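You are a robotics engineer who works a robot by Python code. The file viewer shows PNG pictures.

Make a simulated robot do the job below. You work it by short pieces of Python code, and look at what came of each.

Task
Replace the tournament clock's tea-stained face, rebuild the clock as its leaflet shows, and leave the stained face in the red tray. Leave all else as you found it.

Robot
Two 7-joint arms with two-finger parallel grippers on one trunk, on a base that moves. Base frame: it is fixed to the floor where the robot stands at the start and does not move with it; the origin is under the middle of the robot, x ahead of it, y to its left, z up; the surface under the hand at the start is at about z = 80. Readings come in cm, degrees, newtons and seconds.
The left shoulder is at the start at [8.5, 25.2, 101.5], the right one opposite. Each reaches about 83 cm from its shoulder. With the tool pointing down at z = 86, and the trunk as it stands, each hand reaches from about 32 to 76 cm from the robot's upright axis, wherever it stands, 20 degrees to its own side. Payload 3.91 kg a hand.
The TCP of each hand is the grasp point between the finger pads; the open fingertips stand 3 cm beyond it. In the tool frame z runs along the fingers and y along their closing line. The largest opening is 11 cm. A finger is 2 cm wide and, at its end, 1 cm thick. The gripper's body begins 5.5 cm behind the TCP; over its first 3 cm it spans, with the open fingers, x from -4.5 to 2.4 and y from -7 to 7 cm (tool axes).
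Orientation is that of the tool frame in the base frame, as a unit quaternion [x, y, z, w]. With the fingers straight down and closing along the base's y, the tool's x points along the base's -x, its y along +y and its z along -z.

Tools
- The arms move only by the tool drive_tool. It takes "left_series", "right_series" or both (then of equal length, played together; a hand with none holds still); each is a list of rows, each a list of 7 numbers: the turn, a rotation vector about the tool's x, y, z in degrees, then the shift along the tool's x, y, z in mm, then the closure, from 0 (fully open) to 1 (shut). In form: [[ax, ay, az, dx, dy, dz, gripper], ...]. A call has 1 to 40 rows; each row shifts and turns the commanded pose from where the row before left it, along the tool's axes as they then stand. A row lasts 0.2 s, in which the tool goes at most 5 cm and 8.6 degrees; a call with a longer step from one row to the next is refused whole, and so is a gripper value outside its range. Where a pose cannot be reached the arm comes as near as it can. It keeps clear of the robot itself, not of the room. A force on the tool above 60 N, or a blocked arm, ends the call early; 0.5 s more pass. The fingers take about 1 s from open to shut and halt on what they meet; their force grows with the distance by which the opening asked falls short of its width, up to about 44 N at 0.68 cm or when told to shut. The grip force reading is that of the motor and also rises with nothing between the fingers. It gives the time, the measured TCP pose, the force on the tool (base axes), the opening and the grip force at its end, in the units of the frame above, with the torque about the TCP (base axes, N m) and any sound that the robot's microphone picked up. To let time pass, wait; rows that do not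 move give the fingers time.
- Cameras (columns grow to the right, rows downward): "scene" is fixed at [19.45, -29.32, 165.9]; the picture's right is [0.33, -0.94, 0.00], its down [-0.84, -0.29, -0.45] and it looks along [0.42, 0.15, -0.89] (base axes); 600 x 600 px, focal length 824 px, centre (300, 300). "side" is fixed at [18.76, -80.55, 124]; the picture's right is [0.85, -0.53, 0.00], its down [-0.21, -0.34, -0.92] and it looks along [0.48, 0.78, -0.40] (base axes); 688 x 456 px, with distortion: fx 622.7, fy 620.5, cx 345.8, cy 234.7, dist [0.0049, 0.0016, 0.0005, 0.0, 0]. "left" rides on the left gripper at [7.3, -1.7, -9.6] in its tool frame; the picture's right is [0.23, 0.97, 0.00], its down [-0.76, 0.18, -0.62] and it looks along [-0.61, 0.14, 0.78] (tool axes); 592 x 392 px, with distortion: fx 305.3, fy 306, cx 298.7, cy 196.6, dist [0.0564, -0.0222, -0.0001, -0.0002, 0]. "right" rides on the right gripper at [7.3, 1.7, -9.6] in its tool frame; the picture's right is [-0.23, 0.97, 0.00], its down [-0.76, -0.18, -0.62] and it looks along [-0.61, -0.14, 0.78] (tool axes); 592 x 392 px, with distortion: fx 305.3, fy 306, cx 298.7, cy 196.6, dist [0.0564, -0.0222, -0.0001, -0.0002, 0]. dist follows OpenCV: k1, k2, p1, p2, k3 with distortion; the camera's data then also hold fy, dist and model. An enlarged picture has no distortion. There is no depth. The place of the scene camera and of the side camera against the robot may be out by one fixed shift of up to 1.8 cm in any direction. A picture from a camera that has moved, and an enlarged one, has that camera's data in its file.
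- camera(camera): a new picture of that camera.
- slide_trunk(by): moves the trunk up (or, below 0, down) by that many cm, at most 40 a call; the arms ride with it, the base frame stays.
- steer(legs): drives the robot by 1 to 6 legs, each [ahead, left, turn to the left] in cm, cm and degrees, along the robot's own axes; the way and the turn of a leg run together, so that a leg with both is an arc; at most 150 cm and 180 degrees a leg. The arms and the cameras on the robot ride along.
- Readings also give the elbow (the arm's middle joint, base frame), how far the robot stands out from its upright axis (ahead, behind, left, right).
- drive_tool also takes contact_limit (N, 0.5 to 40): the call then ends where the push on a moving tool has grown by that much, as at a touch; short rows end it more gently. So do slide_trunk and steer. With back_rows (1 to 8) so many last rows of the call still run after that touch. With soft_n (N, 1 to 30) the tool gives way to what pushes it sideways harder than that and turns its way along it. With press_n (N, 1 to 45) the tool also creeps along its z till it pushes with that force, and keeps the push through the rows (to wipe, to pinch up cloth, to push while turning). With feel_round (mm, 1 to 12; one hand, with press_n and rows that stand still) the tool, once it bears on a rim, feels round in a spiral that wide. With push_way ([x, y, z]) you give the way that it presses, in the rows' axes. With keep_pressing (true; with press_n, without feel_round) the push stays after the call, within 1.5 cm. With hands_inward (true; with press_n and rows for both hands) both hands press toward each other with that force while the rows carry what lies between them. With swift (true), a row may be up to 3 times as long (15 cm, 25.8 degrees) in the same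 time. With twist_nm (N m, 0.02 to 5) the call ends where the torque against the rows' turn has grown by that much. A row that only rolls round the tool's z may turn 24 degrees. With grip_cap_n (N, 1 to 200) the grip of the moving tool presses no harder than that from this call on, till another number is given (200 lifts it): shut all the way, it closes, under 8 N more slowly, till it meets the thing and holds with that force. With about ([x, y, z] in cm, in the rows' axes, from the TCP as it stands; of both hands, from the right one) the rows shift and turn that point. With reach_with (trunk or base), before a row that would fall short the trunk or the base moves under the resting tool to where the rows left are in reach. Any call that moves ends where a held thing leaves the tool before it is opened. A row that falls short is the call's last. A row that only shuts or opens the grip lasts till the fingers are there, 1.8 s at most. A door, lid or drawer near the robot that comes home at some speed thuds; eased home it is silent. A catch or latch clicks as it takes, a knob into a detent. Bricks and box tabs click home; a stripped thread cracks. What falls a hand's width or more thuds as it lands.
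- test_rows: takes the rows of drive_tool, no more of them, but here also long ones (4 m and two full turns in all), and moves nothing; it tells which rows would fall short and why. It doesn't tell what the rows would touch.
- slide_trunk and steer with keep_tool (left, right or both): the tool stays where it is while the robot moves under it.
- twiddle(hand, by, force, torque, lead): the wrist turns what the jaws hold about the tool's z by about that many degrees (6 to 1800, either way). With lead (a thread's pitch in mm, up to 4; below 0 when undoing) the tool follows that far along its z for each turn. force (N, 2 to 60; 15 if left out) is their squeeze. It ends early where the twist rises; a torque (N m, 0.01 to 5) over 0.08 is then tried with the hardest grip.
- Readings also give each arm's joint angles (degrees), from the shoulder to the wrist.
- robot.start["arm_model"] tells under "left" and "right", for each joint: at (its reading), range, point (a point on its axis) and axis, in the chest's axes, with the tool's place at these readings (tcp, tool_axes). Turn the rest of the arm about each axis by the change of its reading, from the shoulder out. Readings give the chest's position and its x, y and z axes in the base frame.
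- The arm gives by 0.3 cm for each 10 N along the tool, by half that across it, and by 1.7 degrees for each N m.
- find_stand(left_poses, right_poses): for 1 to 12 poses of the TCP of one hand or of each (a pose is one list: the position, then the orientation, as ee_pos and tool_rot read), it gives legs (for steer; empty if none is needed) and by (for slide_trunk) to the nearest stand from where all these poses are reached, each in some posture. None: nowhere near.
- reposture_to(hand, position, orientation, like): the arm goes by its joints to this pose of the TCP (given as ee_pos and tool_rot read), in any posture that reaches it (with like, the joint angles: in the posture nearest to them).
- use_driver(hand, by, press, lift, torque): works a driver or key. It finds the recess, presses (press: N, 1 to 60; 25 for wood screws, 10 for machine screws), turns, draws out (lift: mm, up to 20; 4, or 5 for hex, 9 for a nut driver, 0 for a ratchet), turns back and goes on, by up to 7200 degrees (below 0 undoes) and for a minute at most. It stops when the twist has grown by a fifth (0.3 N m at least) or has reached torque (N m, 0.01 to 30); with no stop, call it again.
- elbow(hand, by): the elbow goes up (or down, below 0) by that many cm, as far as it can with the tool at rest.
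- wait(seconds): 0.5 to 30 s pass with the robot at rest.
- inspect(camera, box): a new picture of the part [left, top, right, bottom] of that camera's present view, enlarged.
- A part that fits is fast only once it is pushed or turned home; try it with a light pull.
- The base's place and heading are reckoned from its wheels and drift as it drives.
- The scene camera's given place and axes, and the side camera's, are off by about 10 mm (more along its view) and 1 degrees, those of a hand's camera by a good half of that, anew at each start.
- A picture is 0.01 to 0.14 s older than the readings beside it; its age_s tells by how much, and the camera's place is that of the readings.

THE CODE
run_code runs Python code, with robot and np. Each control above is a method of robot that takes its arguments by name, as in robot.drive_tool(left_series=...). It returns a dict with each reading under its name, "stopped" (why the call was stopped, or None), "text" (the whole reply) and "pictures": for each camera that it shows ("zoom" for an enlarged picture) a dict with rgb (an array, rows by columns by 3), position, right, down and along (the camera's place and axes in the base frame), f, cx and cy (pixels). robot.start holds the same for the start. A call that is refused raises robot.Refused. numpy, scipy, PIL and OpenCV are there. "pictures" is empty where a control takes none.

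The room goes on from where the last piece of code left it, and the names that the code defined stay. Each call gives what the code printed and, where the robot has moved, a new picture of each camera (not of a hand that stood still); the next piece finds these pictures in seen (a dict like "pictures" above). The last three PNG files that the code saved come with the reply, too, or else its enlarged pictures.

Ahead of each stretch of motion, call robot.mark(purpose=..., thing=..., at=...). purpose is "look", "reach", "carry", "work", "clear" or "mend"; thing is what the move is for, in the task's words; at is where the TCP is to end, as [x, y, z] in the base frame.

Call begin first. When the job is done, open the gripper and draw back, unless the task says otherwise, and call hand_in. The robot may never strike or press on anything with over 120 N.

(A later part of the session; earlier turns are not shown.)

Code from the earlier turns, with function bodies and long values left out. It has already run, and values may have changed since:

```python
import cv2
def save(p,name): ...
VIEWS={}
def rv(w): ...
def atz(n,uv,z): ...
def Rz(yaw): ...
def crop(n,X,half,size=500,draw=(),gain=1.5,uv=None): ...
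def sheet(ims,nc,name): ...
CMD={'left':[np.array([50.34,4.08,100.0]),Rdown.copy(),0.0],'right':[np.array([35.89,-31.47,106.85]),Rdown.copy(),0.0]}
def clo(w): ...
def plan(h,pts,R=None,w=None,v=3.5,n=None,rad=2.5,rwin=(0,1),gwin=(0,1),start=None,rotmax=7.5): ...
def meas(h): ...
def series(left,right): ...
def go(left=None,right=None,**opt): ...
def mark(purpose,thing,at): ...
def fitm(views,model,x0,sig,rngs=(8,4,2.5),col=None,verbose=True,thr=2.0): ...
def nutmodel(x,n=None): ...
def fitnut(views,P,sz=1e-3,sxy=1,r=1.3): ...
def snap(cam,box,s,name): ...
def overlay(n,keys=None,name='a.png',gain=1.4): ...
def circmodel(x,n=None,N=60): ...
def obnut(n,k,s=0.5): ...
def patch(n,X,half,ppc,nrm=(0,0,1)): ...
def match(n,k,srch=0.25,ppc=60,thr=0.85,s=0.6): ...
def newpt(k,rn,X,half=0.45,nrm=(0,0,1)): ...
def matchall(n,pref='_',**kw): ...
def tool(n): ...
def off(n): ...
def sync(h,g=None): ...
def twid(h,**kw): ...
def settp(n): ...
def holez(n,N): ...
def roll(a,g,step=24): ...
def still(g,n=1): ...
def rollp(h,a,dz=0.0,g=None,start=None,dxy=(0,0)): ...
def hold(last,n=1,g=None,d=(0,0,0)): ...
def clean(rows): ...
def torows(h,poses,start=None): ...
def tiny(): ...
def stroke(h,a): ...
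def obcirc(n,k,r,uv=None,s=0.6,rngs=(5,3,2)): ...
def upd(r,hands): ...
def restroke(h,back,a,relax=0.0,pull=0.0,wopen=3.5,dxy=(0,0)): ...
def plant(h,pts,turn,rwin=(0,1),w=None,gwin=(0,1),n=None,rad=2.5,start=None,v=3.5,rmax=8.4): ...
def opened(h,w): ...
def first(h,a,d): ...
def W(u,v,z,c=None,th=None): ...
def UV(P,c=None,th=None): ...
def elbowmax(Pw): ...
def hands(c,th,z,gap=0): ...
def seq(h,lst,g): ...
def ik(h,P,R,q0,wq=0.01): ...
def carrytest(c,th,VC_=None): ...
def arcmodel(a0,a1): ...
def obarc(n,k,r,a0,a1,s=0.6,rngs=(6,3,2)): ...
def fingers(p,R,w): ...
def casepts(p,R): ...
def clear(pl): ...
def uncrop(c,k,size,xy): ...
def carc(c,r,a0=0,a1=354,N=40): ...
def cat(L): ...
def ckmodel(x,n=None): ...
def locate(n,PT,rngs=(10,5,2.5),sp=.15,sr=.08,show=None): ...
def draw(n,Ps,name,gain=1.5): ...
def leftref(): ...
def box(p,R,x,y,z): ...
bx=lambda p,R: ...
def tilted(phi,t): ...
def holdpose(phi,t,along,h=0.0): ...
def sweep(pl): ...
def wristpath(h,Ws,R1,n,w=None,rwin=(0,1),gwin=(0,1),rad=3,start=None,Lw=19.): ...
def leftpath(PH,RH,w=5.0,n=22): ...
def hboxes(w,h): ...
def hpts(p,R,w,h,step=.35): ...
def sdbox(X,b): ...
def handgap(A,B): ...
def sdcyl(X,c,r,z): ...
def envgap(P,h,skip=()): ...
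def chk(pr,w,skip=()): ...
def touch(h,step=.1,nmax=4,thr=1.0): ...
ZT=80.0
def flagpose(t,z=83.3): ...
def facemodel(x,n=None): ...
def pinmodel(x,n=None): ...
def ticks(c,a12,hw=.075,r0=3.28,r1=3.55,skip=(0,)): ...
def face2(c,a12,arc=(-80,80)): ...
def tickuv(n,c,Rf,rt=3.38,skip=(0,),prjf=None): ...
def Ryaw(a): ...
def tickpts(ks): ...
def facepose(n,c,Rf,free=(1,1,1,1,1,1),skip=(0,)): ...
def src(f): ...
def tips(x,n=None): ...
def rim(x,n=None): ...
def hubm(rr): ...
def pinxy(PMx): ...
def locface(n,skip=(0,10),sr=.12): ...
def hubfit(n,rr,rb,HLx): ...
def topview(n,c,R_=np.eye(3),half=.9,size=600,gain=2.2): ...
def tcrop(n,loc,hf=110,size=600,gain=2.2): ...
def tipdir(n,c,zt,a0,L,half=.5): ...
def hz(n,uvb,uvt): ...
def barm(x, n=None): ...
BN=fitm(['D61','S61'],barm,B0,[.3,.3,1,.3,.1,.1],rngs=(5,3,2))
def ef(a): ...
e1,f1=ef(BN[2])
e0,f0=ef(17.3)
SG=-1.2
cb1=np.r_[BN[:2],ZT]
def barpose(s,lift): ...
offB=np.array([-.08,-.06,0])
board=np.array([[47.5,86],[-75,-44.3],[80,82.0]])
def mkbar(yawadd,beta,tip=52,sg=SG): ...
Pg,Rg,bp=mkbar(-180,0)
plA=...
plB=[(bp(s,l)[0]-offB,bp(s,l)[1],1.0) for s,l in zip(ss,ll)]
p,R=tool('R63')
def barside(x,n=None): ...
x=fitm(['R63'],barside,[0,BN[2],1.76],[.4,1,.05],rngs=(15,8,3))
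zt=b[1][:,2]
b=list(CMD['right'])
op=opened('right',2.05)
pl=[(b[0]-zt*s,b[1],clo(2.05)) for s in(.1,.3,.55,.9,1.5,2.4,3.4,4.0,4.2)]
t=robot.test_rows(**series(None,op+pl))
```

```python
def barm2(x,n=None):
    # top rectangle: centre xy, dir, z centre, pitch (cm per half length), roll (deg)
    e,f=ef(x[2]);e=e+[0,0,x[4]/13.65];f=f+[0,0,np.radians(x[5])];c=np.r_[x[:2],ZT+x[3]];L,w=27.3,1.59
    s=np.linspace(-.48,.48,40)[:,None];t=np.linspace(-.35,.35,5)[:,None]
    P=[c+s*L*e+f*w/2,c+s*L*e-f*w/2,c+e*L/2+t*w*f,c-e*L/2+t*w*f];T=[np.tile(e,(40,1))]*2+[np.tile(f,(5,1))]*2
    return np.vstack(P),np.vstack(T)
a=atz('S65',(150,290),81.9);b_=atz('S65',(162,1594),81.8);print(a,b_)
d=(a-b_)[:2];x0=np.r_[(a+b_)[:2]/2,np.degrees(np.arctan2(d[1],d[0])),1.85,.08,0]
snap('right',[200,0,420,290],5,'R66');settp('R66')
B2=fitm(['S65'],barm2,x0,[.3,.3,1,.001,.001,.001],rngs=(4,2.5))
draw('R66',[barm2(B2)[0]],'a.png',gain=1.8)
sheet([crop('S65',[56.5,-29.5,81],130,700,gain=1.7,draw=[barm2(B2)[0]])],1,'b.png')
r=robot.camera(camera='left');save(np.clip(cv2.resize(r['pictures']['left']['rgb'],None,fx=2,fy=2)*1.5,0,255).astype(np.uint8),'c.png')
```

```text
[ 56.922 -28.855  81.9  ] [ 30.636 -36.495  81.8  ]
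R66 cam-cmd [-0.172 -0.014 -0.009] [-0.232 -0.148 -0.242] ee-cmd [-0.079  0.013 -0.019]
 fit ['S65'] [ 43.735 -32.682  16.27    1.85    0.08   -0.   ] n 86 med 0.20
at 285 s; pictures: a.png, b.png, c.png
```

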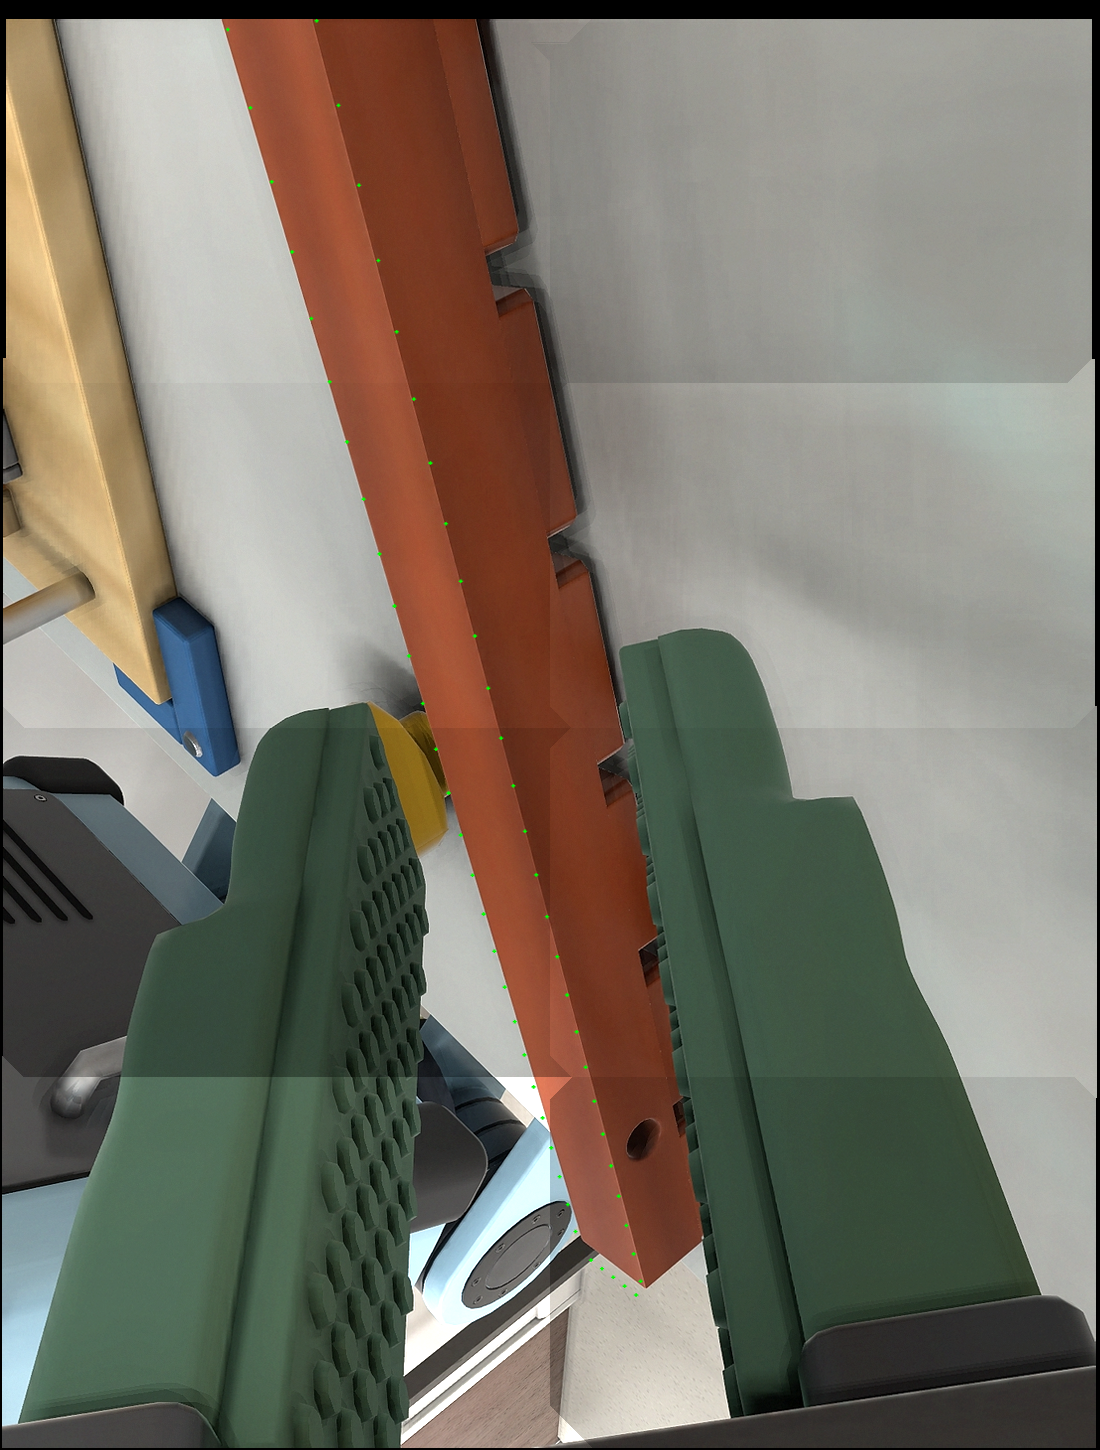

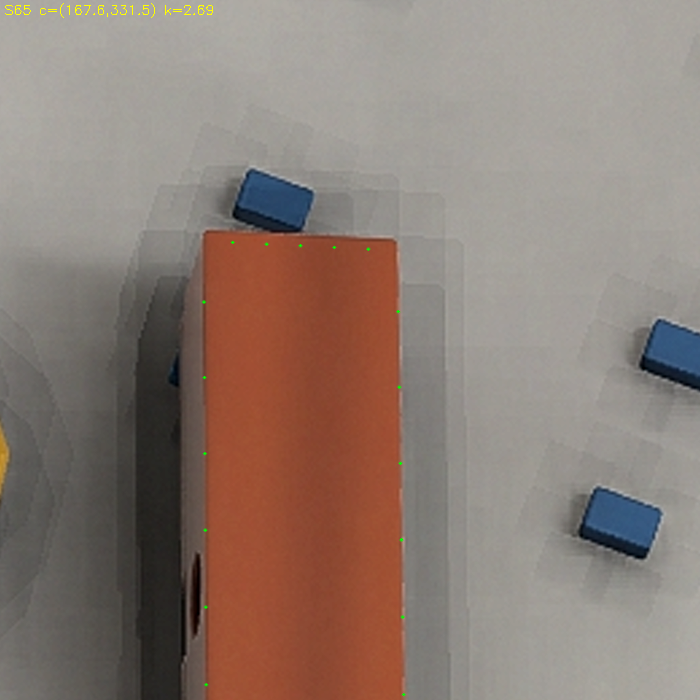

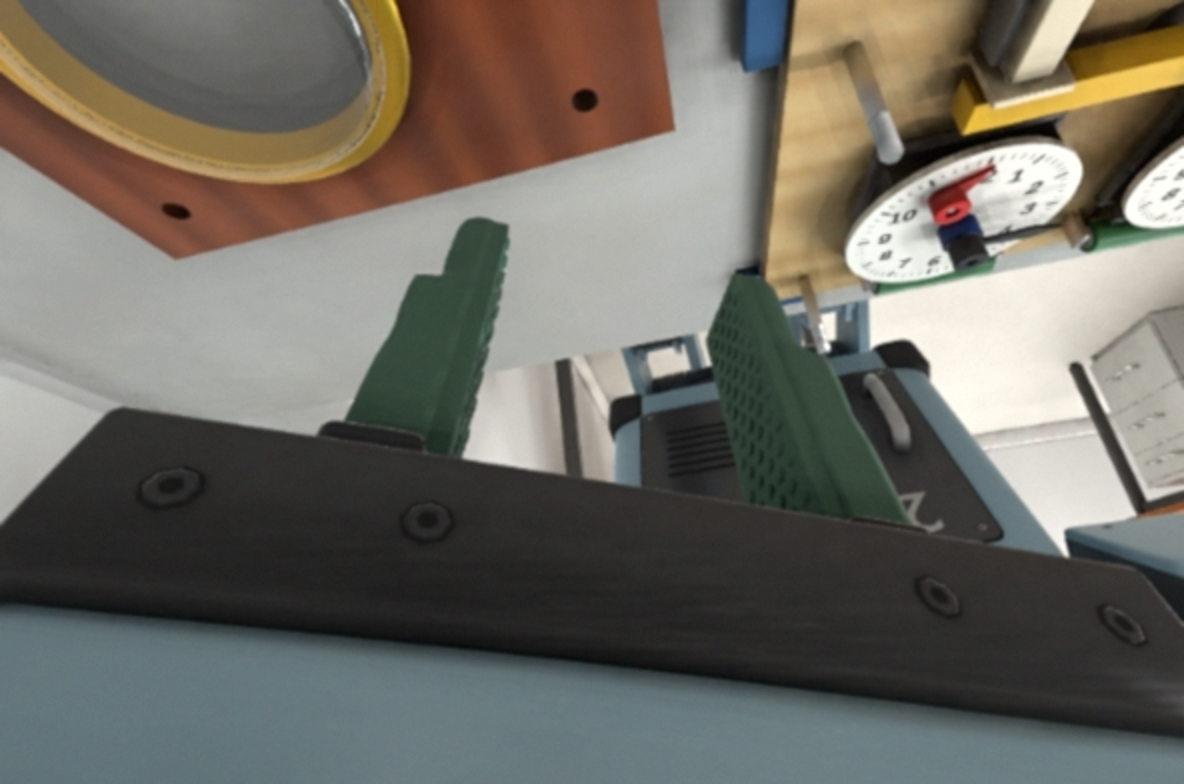

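```python
def barm3(x,n=None):
    P,T=barm2(x)
    if n=='R66':
        return P[:80],T[:80]
    return P,T
B2=fitm(['S65','R66'],barm3,B2+[.05,0,0,0,.07,0],[.3,.3,1,.2,.2,1],rngs=(6,4,2.5))
p,R=tool('R66');print(p,off('R66'))
draw('R66',[barm2(B2)[0]],'a.png',gain=1.8)
```

```text
fit ['S65', 'R66'] [ 43.746 -32.677  16.317   1.86    0.159  -0.178] n 143 med 0.21
[ 44.689 -39.477  85.889] [-0.039  0.007 -0.009]
at 285 s; pictures: a.png
```

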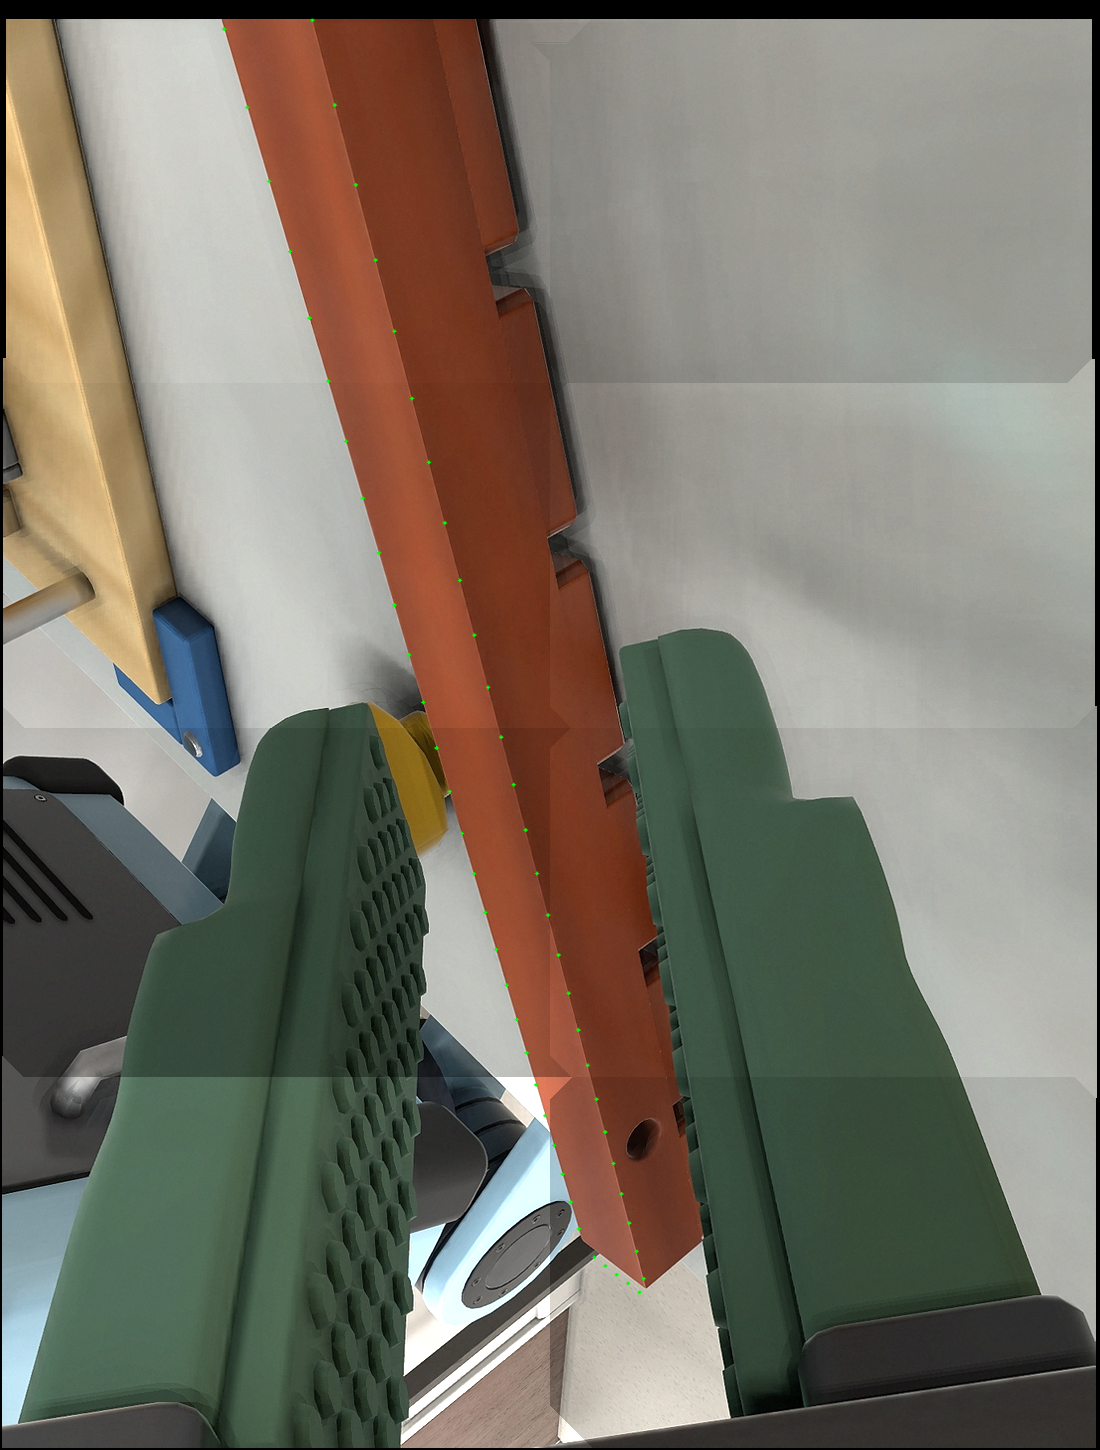

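```python
e2,f2=ef(B2[2]);pit=np.degrees(B2[4]/13.65);Rb2=rv(-f2*pit)@rv([0,0,B2[2]])   # bar frame: x along, y left, z up
print(Rb2[:,0])
top2=np.r_[B2[:2],ZT+B2[3]]+Rb2[:,0]*SG
GD=.34;BH=1.72;TIP=50
Rg=Rb2@Rz(-180);Pg=top2-Rb2[:,2]*GD-3*Rg[:,2]
pv1=top2-Rb2[:,2]*BH-Rb2[:,1]*.73
cb0=np.array([45.27,-34.14,ZT])-.6*e0+.15*f0;pv0=cb0+SG*e0+.85*f0
def bp(s,lift):
    a=B2[2]+(17.3-B2[2])*s;e,f=ef(a);Rr=rv(e*TIP*s)@rv(-f*pit*(1-s))@rv([0,0,a])@Rb2.T;pv=pv1+(pv0-pv1)*s+[0,0,lift]
    return pv+Rr@(Pg-pv1),Rr@Rg
offB=np.array([-.08,-.06,0.0])
def bargap(q):
    X=(hpts(q[0]+offB,q[1],11*(1-q[2]),'right')-top2)@Rb2;return sdbox(X,np.array([[-12.5,15],[-.8,.8],[-1.8,0]])).min()
plA=plan('right',[Pg-offB+[0.3,-1.0,2.6],Pg-offB],R=Rg,w=3.0,rad=2.2,rwin=(0,.88),gwin=(0,.5),n=13)
for q in plA: print(np.round(q[0],2),round(bargap(q),2))
ss=[0,.04,.14,.28,.43,.58,.73,.86,.95,1,1,1];ll=[.25,.5,.65,.7,.7,.7,.7,.7,.6,.5,.35,.25]
plB=[(bp(s,l)[0]-offB,bp(s,l)[1],1.0) for s,l in zip(ss,ll)]
q=(bp(1,0)[0],bp(1,0)[1]);X=hpts(q[0],q[1],1.5,'right');print(np.round(q[0],2),'minz %.2f'%X[:,2].min(),'board %.2f'%sdbox(X,board).min(),'peg %.2f'%sdcyl(X,(52.3,-47.3),.4,83.6).min())
t=robot.test_rows(**series(None,plA+plB));print(t['text'])
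```

```text
[0.96  0.281 0.012]
[ 44.69 -39.36  85.93] 4.17
[ 44.57 -39.    86.  ] 3.91
[ 44.4  -38.47  86.12] 3.56
[ 44.18 -37.79  86.27] 3.17
[ 43.93 -37.01  86.44] 2.86
[ 43.65 -36.16  86.63] 2.7
[ 43.37 -35.29  86.74] 2.54
[ 43.1  -34.44  86.56] 2.11
[ 42.9  -33.79  86.09] 1.43
[ 42.77 -33.38  85.5 ] 0.75
[ 42.7  -33.15  84.98] 0.53
[ 42.66 -33.01  84.63] 0.65
[ 42.64 -32.96  84.51] 0.7
[ 44.11 -36.48  83.37] minz 80.11 board 0.90 peg 2.96
every row is in reach
at 285 s; pictures: scene, side
```

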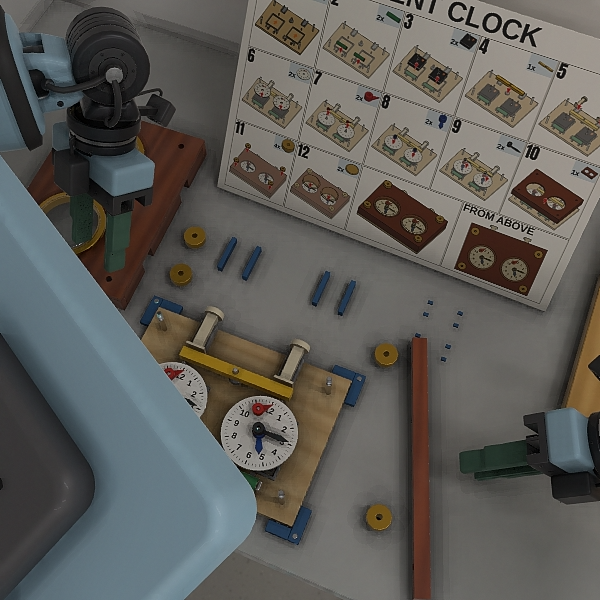

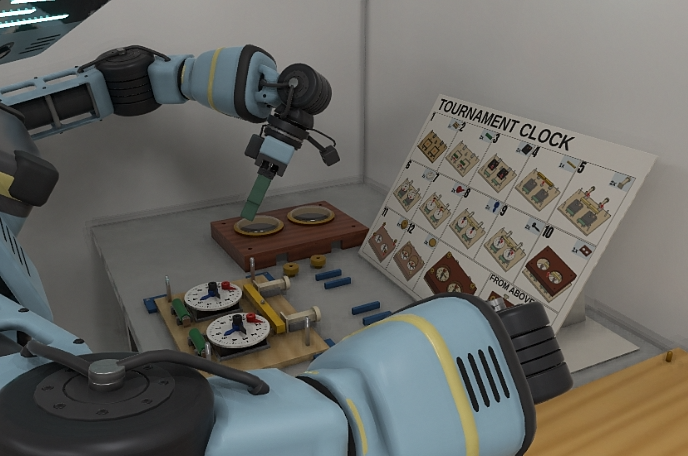

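```python
mark('mend','bar rolled over by my finger',Pg)
r=go(right=plA+hold(plA[-1],2))
snap('right',[130,0,480,260],4,'R67');settp('R67');snap('side',[280,350,400,440],6,'D67')
p,R=tool('R67')
def barside(x,n=None):
    P,T=barm2(B2+np.r_[x[0]*f2[:2],x[1],x[2],0,0]);s=(P-p)@e2;m=(s>1.5)&(s<9)&(np.arange(len(P))<80);return P[m],T[m]
x=fitm(['R67'],barside,[0,0,0],[.4,1,.3],rngs=(15,8,3));print('lateral',(top2+x[0]*f2-p)@f2,'depth',top2[2]+x[2]-(p[2]-3),'tool',p)
draw('D67',[barm2(B2)[0],fingers(p,R,3.0)],'a.png',gain=1.6)
```

```text
t 288.2 stopped: None
  | right joints allow a turn about the tool's z of: [130.0, -200.0]
  right pos [ 42.5  -32.94  84.62] d [-0.14  0.02  0.11] yaw -163.7 drot [0.25 0.01 0.01] F [0.1, 0.4, 0.0] T [-0.01, -0.02, -0.02] w 3.03 gf 0.1 elbow [21.19, -55.62, 106.87] q [-28.9, 109.9, 62.8, 125.2, -84.4, 82.6, 36.4]
  out [68.7, 31.8, 35.6, 62.9] chest [6.7, 0.0, 103.09] base [0.06, -0.07, 0.1]
  mean right [-0.22, 0.54, 0.33]
R67 cam-cmd [-0.124 -0.06  -0.046] [ 0.258 -0.03   0.071] ee-cmd [-0.144  0.023  0.114]
 fit ['R67'] [-0.016 -0.072  0.358] n 14 med 0.24
lateral -0.08219667851333667 depth 0.6412768332785248 tool [ 42.572 -32.951  84.563]
at 288 s; pictures: scene, right, side, a.png
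```

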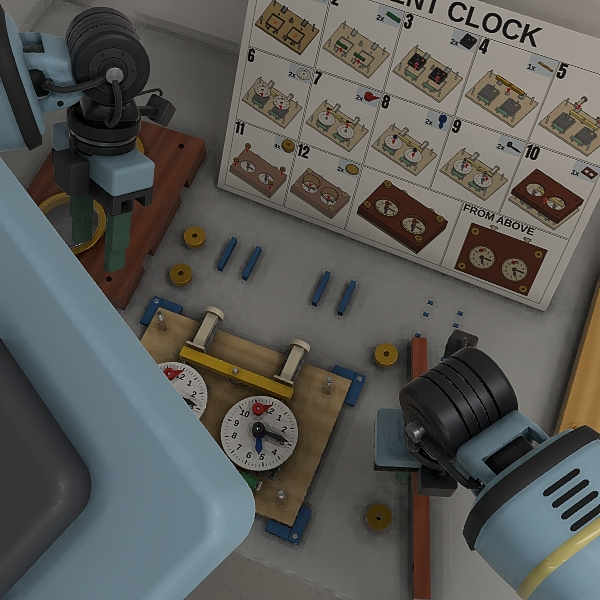

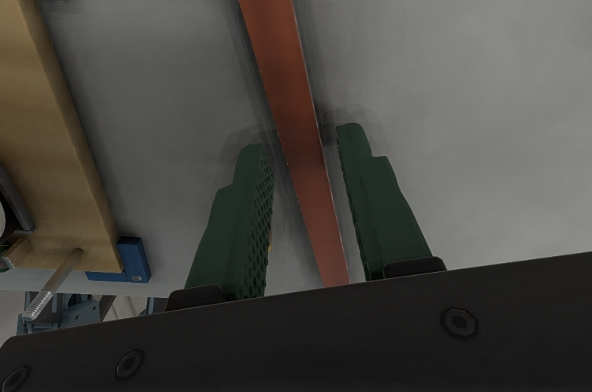

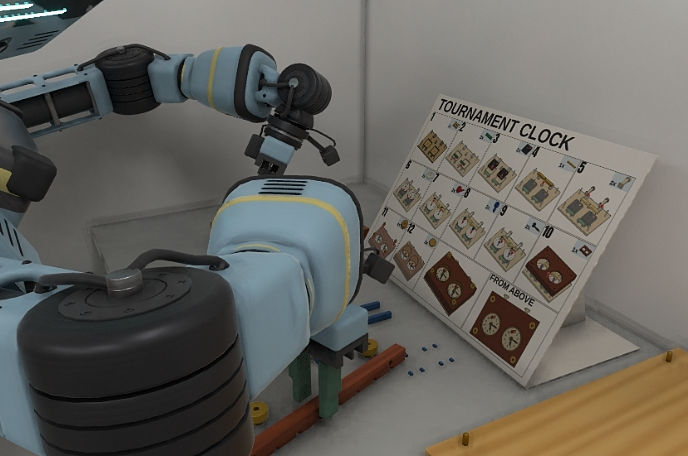

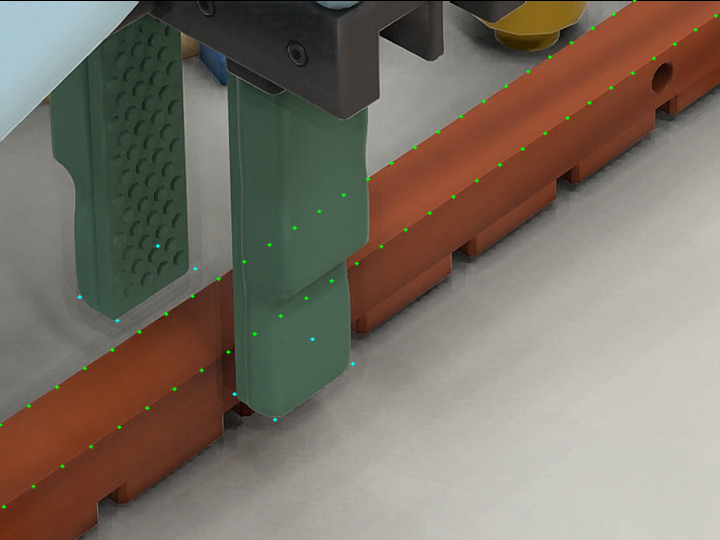

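```python
b=list(CMD['right']);dd=-.05*f2+[0,0,-.04]
r=go(right=hold(b,1,g=clo(2.2),d=dd)+hold(b,3,g=1.0,d=dd),grip_cap_n=26)
plB=[(bp(s,l)[0]-offB+dd*(1-s),bp(s,l)[1],1.0) for s,l in zip(ss,ll)]
mark('mend','bar rolled over by my finger',plB[-1][0])
r=go(right=plB+hold(plB[-1],2),contact_limit=6)
snap('right',[130,0,480,260],4,'R68');settp('R68')
snap('scene',[390,280,490,600],5,'S68')
save(np.clip(VIEWS['R68']['rgb']*1.8,0,255).astype(np.uint8),'a.png')
save(np.clip(VIEWS['S68']['rgb']*1.7,0,255).astype(np.uint8),'c.png')
```

```text
t 289.7 stopped: None
  | right joints allow a turn about the tool's z of: [130.0, -200.0]
  right pos [ 42.53 -33.11  84.42] d [-0.13 -0.1  -0.05] yaw -163.7 drot [0.25 0.01 0.01] F [0.3, -0.2, 0.9] T [0.01, -0.01, 0.04] w 1.48 gf 26.2 elbow [21.19, -55.62, 106.87] q [-28.9, 109.9, 62.7, 125.1, -84.5, 82.4, 36.2]
  out [68.7, 31.8, 35.6, 62.9] chest [6.7, 0.0, 103.09] base [0.06, -0.07, 0.1]
  mean right [0.07, -0.08, -0.1]
t 292.8 stopped: None
  | right joints allow a turn about the tool's z of: [230.0, -160.0]
  right pos [ 44.1  -36.48  83.65] d [-0.09 -0.06  0.03] yaw -162.9 drot [-0.    0.16 -0.22] F [0.4, 0.5, 0.2] T [0.0, 0.01, 0.01] w 1.48 gf 26.4 elbow [19.15, -56.93, 103.04] q [-40.4, 104.0, 62.3, 95.3, -36.8, 80.6, -9.6]
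  out [68.7, 31.9, 35.6, 63.4] chest [6.81, -0.0, 102.82] base [0.06, -0.07, 0.1]
  mean right [-0.11, -0.15, -0.46]
R68 cam-cmd [-0.083 -0.122 -0.105] [-0.139  0.137 -0.118] ee-cmd [-0.092 -0.064  0.025]
at 293 s; pictures: scene, right, side, a.png, c.png
```

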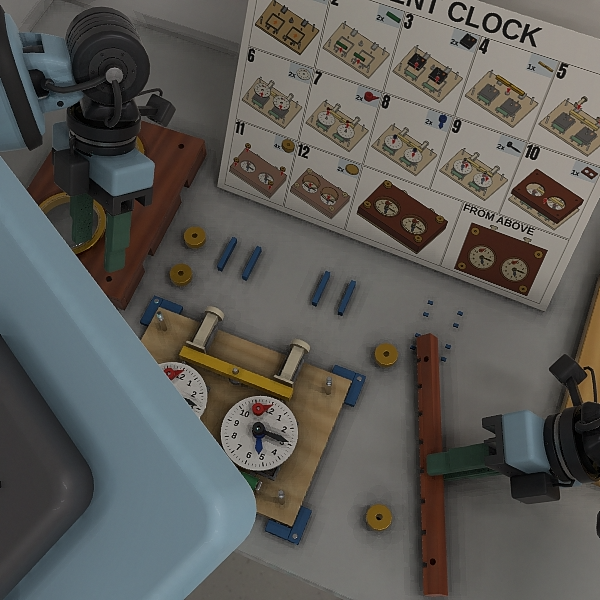

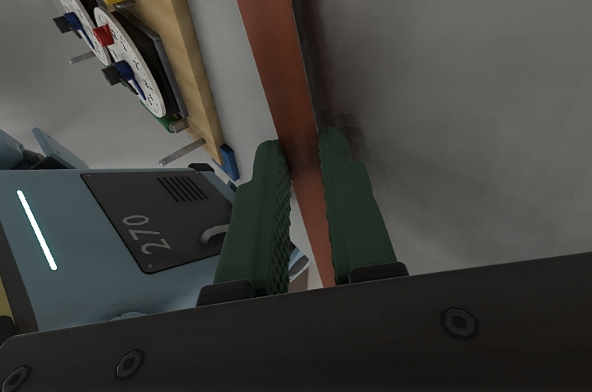

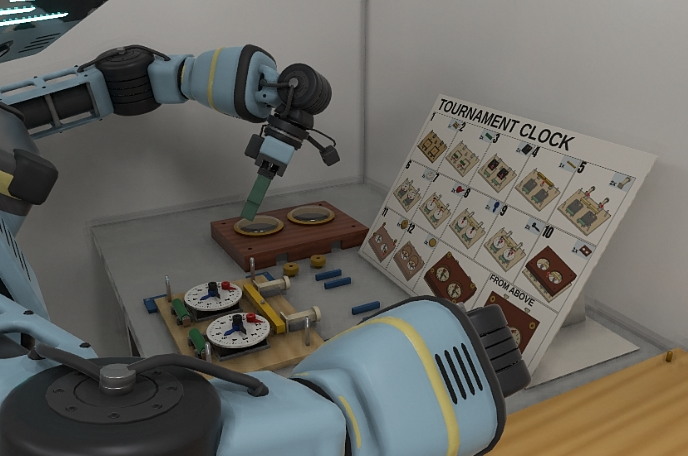

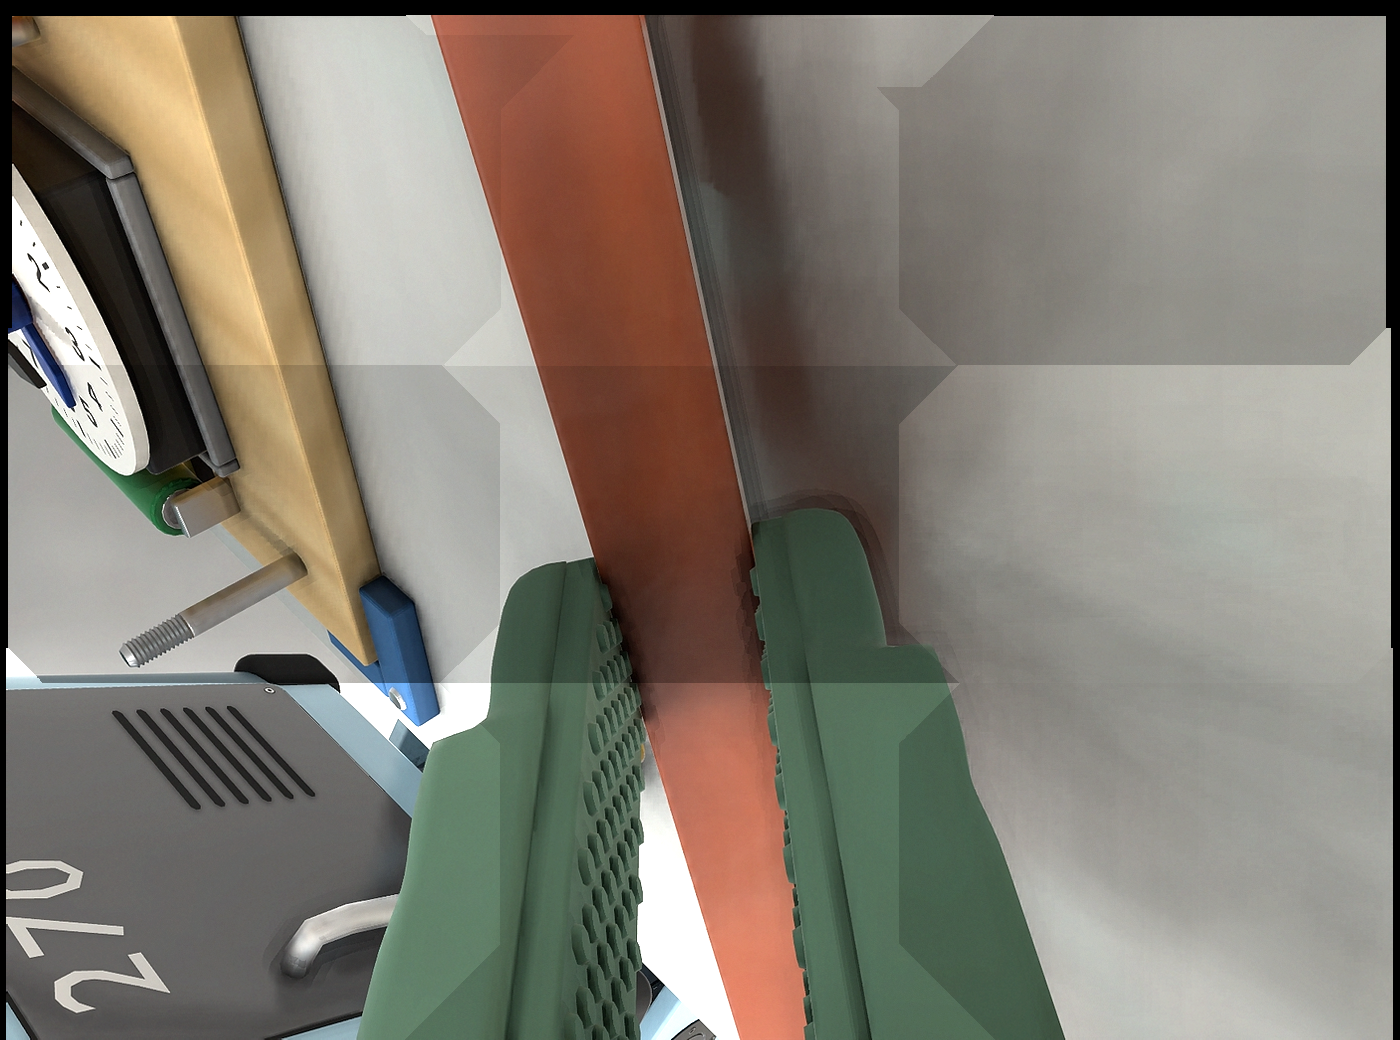

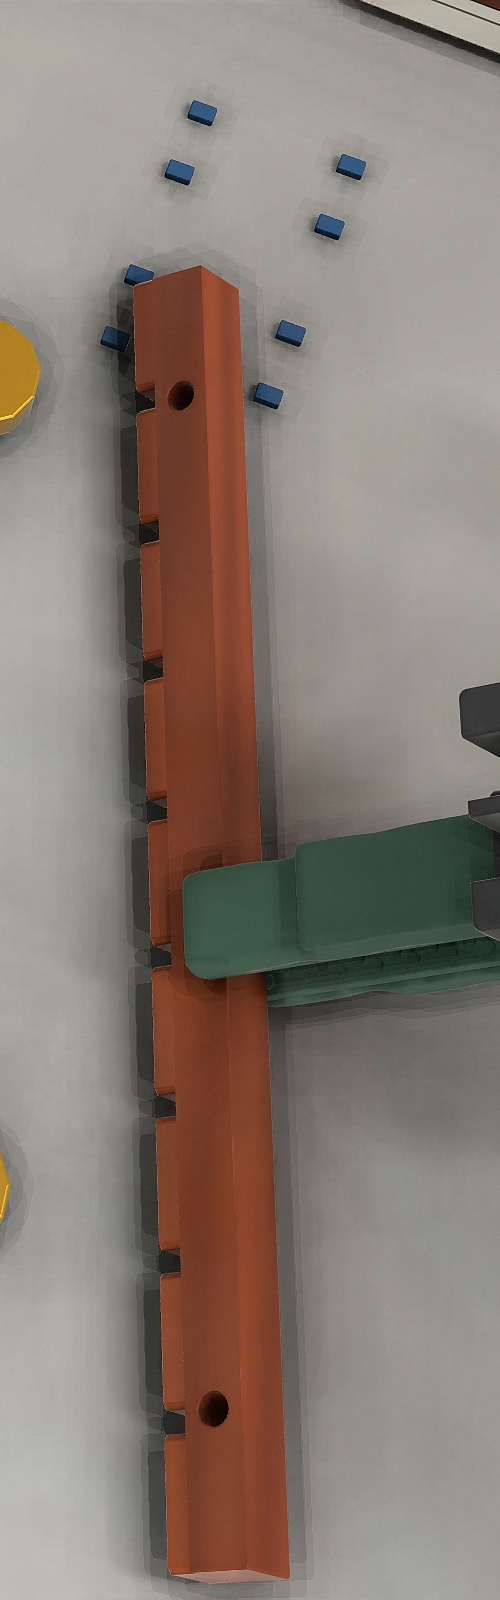

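```python
E=atz('S68',(243,395),81.35);E2=atz('S68',(289,1575),81.35);print(E,E2,np.degrees(np.arctan2(*(E-E2)[1::-1])))
for q in((254,397),(259,383),(128,334),(125,350),(152,272),(148,286)):
    P_=atz('S68',q,80.28);print(q,np.round(P_,2),'lateral from edge %.2f'%((P_-E)@f0),'along %.2f'%((P_-cb0)@e0))
print('pivot lateral',(pv0-E)@f0)
```

```text
[ 55.421 -31.472  81.35 ] [ 31.858 -38.762  81.35 ] 17.189355430797473
(254, 397) [ 55.93 -31.75  80.28] lateral from edge -0.42 along 11.49
(259, 383) [ 56.3  -31.77  80.28] lateral from edge -0.54 along 11.83
(128, 334) [ 56.47 -28.68  80.28] lateral from edge 2.35 along 12.92
(125, 350) [ 56.08 -28.73  80.28] lateral from edge 2.43 along 12.53
(152, 272) [ 58.12 -28.78  80.28] lateral from edge 1.77 along 14.47
(148, 286) [ 57.76 -28.79  80.28] lateral from edge 1.87 along 14.12
pivot lateral 1.4717302431140116
at 293 s; pictures: none, as the robot has not moved
```

```python
b=list(CMD['right'])
ps=[(b[0]+f0*l+[0,0,z],b[1],1.0) for l,z in((.15,0),(.3,-.04),(.35,-.1),(.35,-.2),(.35,-.3))]
r=go(right=ps+hold(ps[-1],3))
if r['right_mean force'][2]<1.5:
    touch('right',step=.08,nmax=3,thr=1.5)
print(CMD['right'][0])
snap('right',[130,0,480,260],4,'R69');settp('R69')
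snap('scene',[390,280,490,600],5,'S69')
sheet([crop(n,[43,-35,81],260,700,gain=1.7) for n in('S68','S69')]+[crop(n,0,400,700,uv=(720,480),gain=1.8) for n in('R68','R69')],2,'a.png')
```

```text
t 294.5 stopped: None
  | right joints allow a turn about the tool's z of: [230.0, -160.0]
  right pos [ 43.96 -36.1   83.38] d [-0.13 -0.02  0.06] yaw -162.9 drot [ 0.02  0.01 -0.16] F [0.6, -0.1, 0.1] T [0.07, -0.12, -0.03] w 1.48 gf 26.4 elbow [18.93, -57.05, 102.69] q [-40.6, 103.9, 62.1, 96.1, -36.8, 79.7, -9.8]
  out [68.7, 31.9, 35.6, 63.4] chest [6.81, -0.0, 102.82] base [0.06, -0.07, 0.1]
  mean right [-0.26, -0.06, 0.35]
t 295.4 stopped: None
  | right joints allow a turn about the tool's z of: [230.0, -160.0]
  right pos [ 43.96 -36.11  83.38] d [-0.13 -0.03  0.14] yaw -162.8 drot [ 0.    0.11 -0.11] F [-0.4, -0.9, 2.7] T [0.08, -0.07, 0.05] w 1.48 gf 25.7 elbow [19.15, -57.19, 102.72] q [-40.6, 103.9, 62.0, 96.0, -36.7, 79.7, -9.9]
  out [68.7, 31.9, 35.6, 63.4] chest [6.8, 0.01, 102.82] base [0.06, -0.07, 0.1]
  mean right [-0.03, 0.08, 2.69]
[ 44.088 -36.082  83.245]
R69 cam-cmd [-0.134 -0.116  0.094] [ 0.243  0.013 -0.166] ee-cmd [-0.128 -0.028  0.135]
at 295 s; pictures: scene, right, side, a.png
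```

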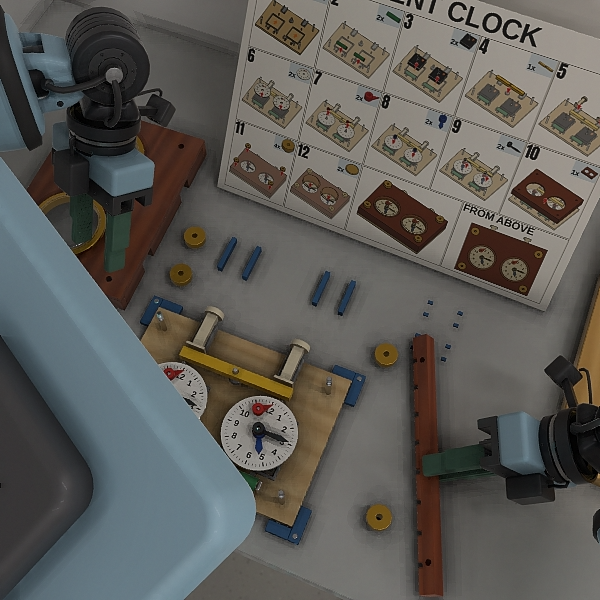

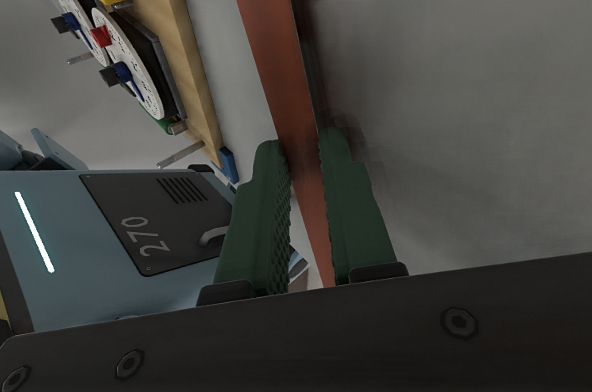

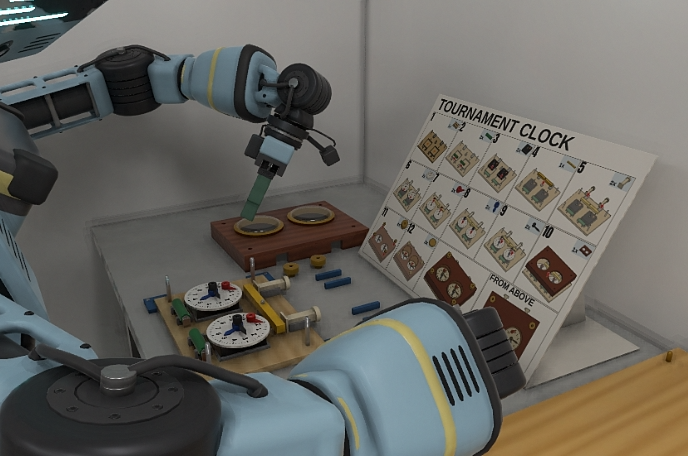

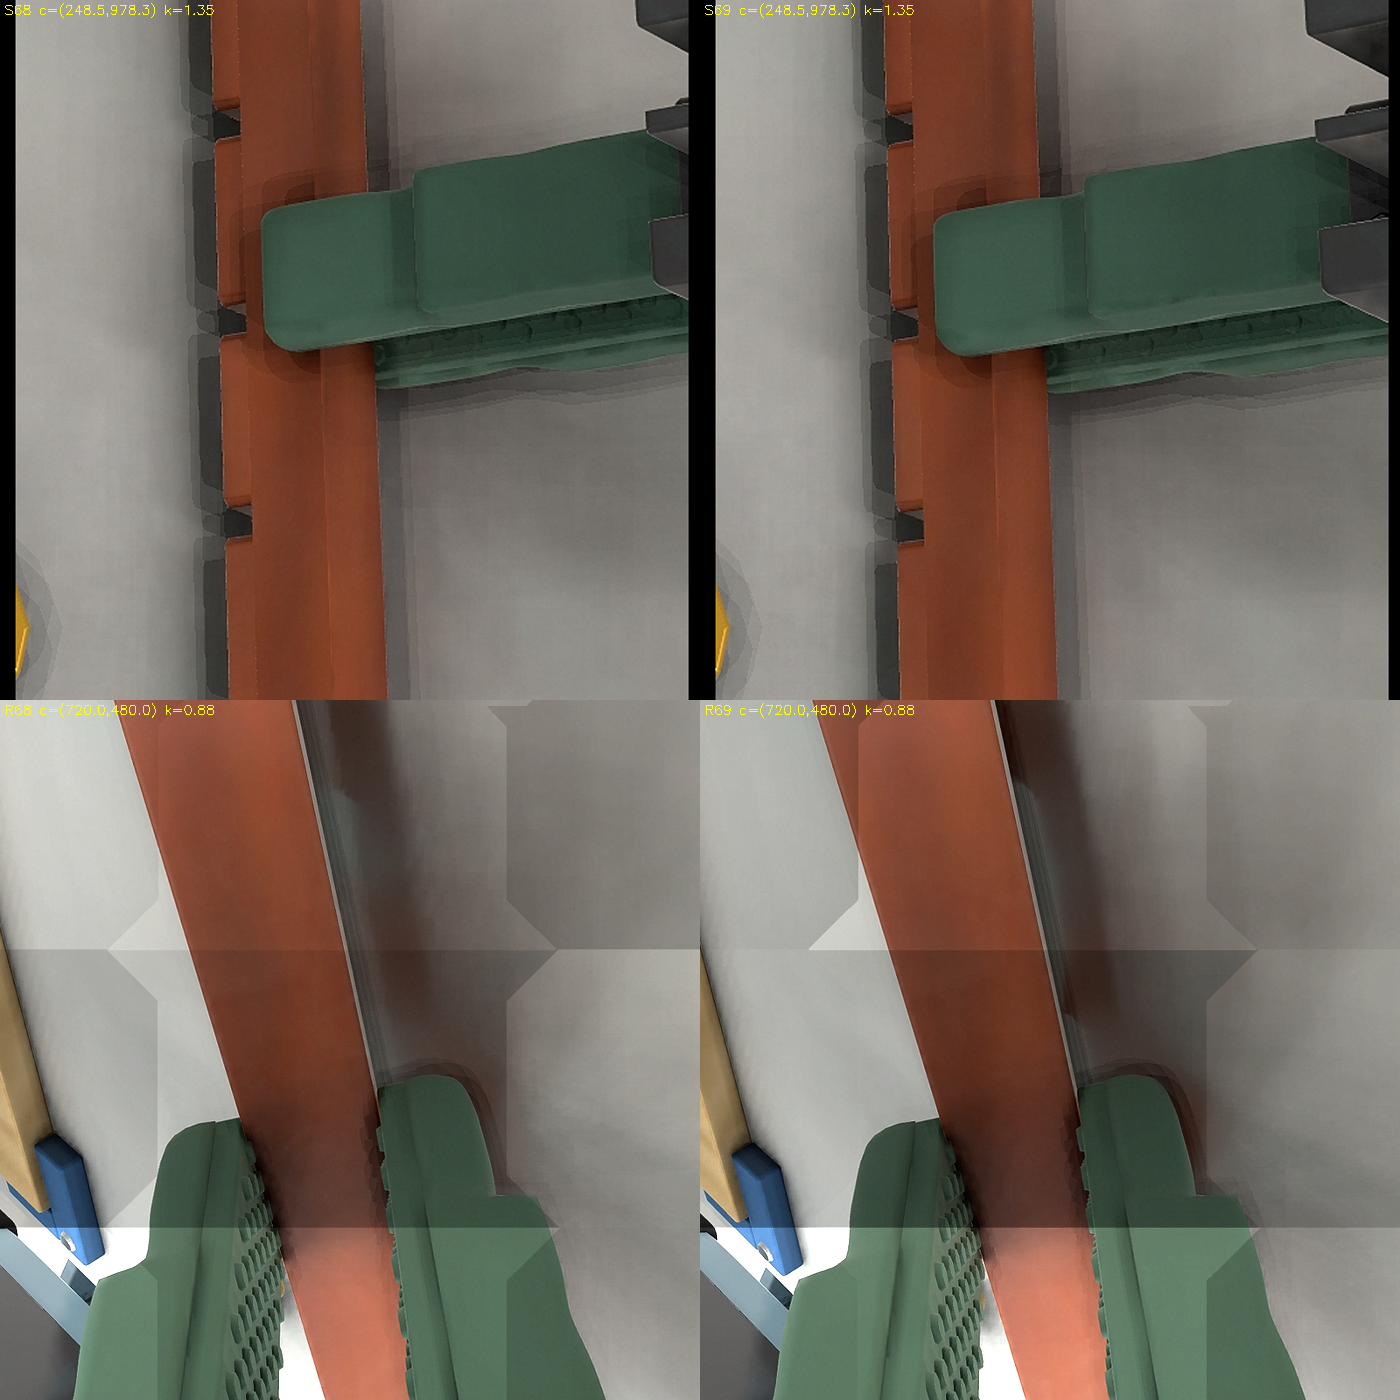

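```python
r=go(right=opened('right',1.93))
snap('right',[130,0,480,260],4,'R70');settp('R70')
snap('scene',[390,280,490,600],5,'S70')
sheet([crop(n,[43,-35,81],260,700,gain=1.7) for n in('S70',)]+[crop(n,0,400,700,uv=(720,480),gain=1.8) for n in('R70',)],2,'a.png')
```

```text
t 296.0 stopped: None
  | right joints allow a turn about the tool's z of: [230.0, -160.0]
  right pos [ 43.96 -36.1   83.42] d [-0.13 -0.02  0.18] yaw -163.0 drot [ 0.11  0.07 -0.27] F [-0.8, 0.2, 5.2] T [0.03, 0.07, -0.04] w 1.86 gf 0.1 elbow [19.15, -57.19, 102.72] q [-40.6, 103.9, 62.1, 95.9, -36.6, 79.8, -9.9]
  out [68.7, 31.9, 35.6, 63.4] chest [6.79, 0.02, 102.82] base [0.06, -0.07, 0.1]
  mean right [-0.41, 0.29, 3.69]
R70 cam-cmd [-0.135 -0.104  0.131] [ 0.381  0.031 -0.171] ee-cmd [-0.128 -0.018  0.175]
at 296 s; pictures: scene, right, side, a.png
```

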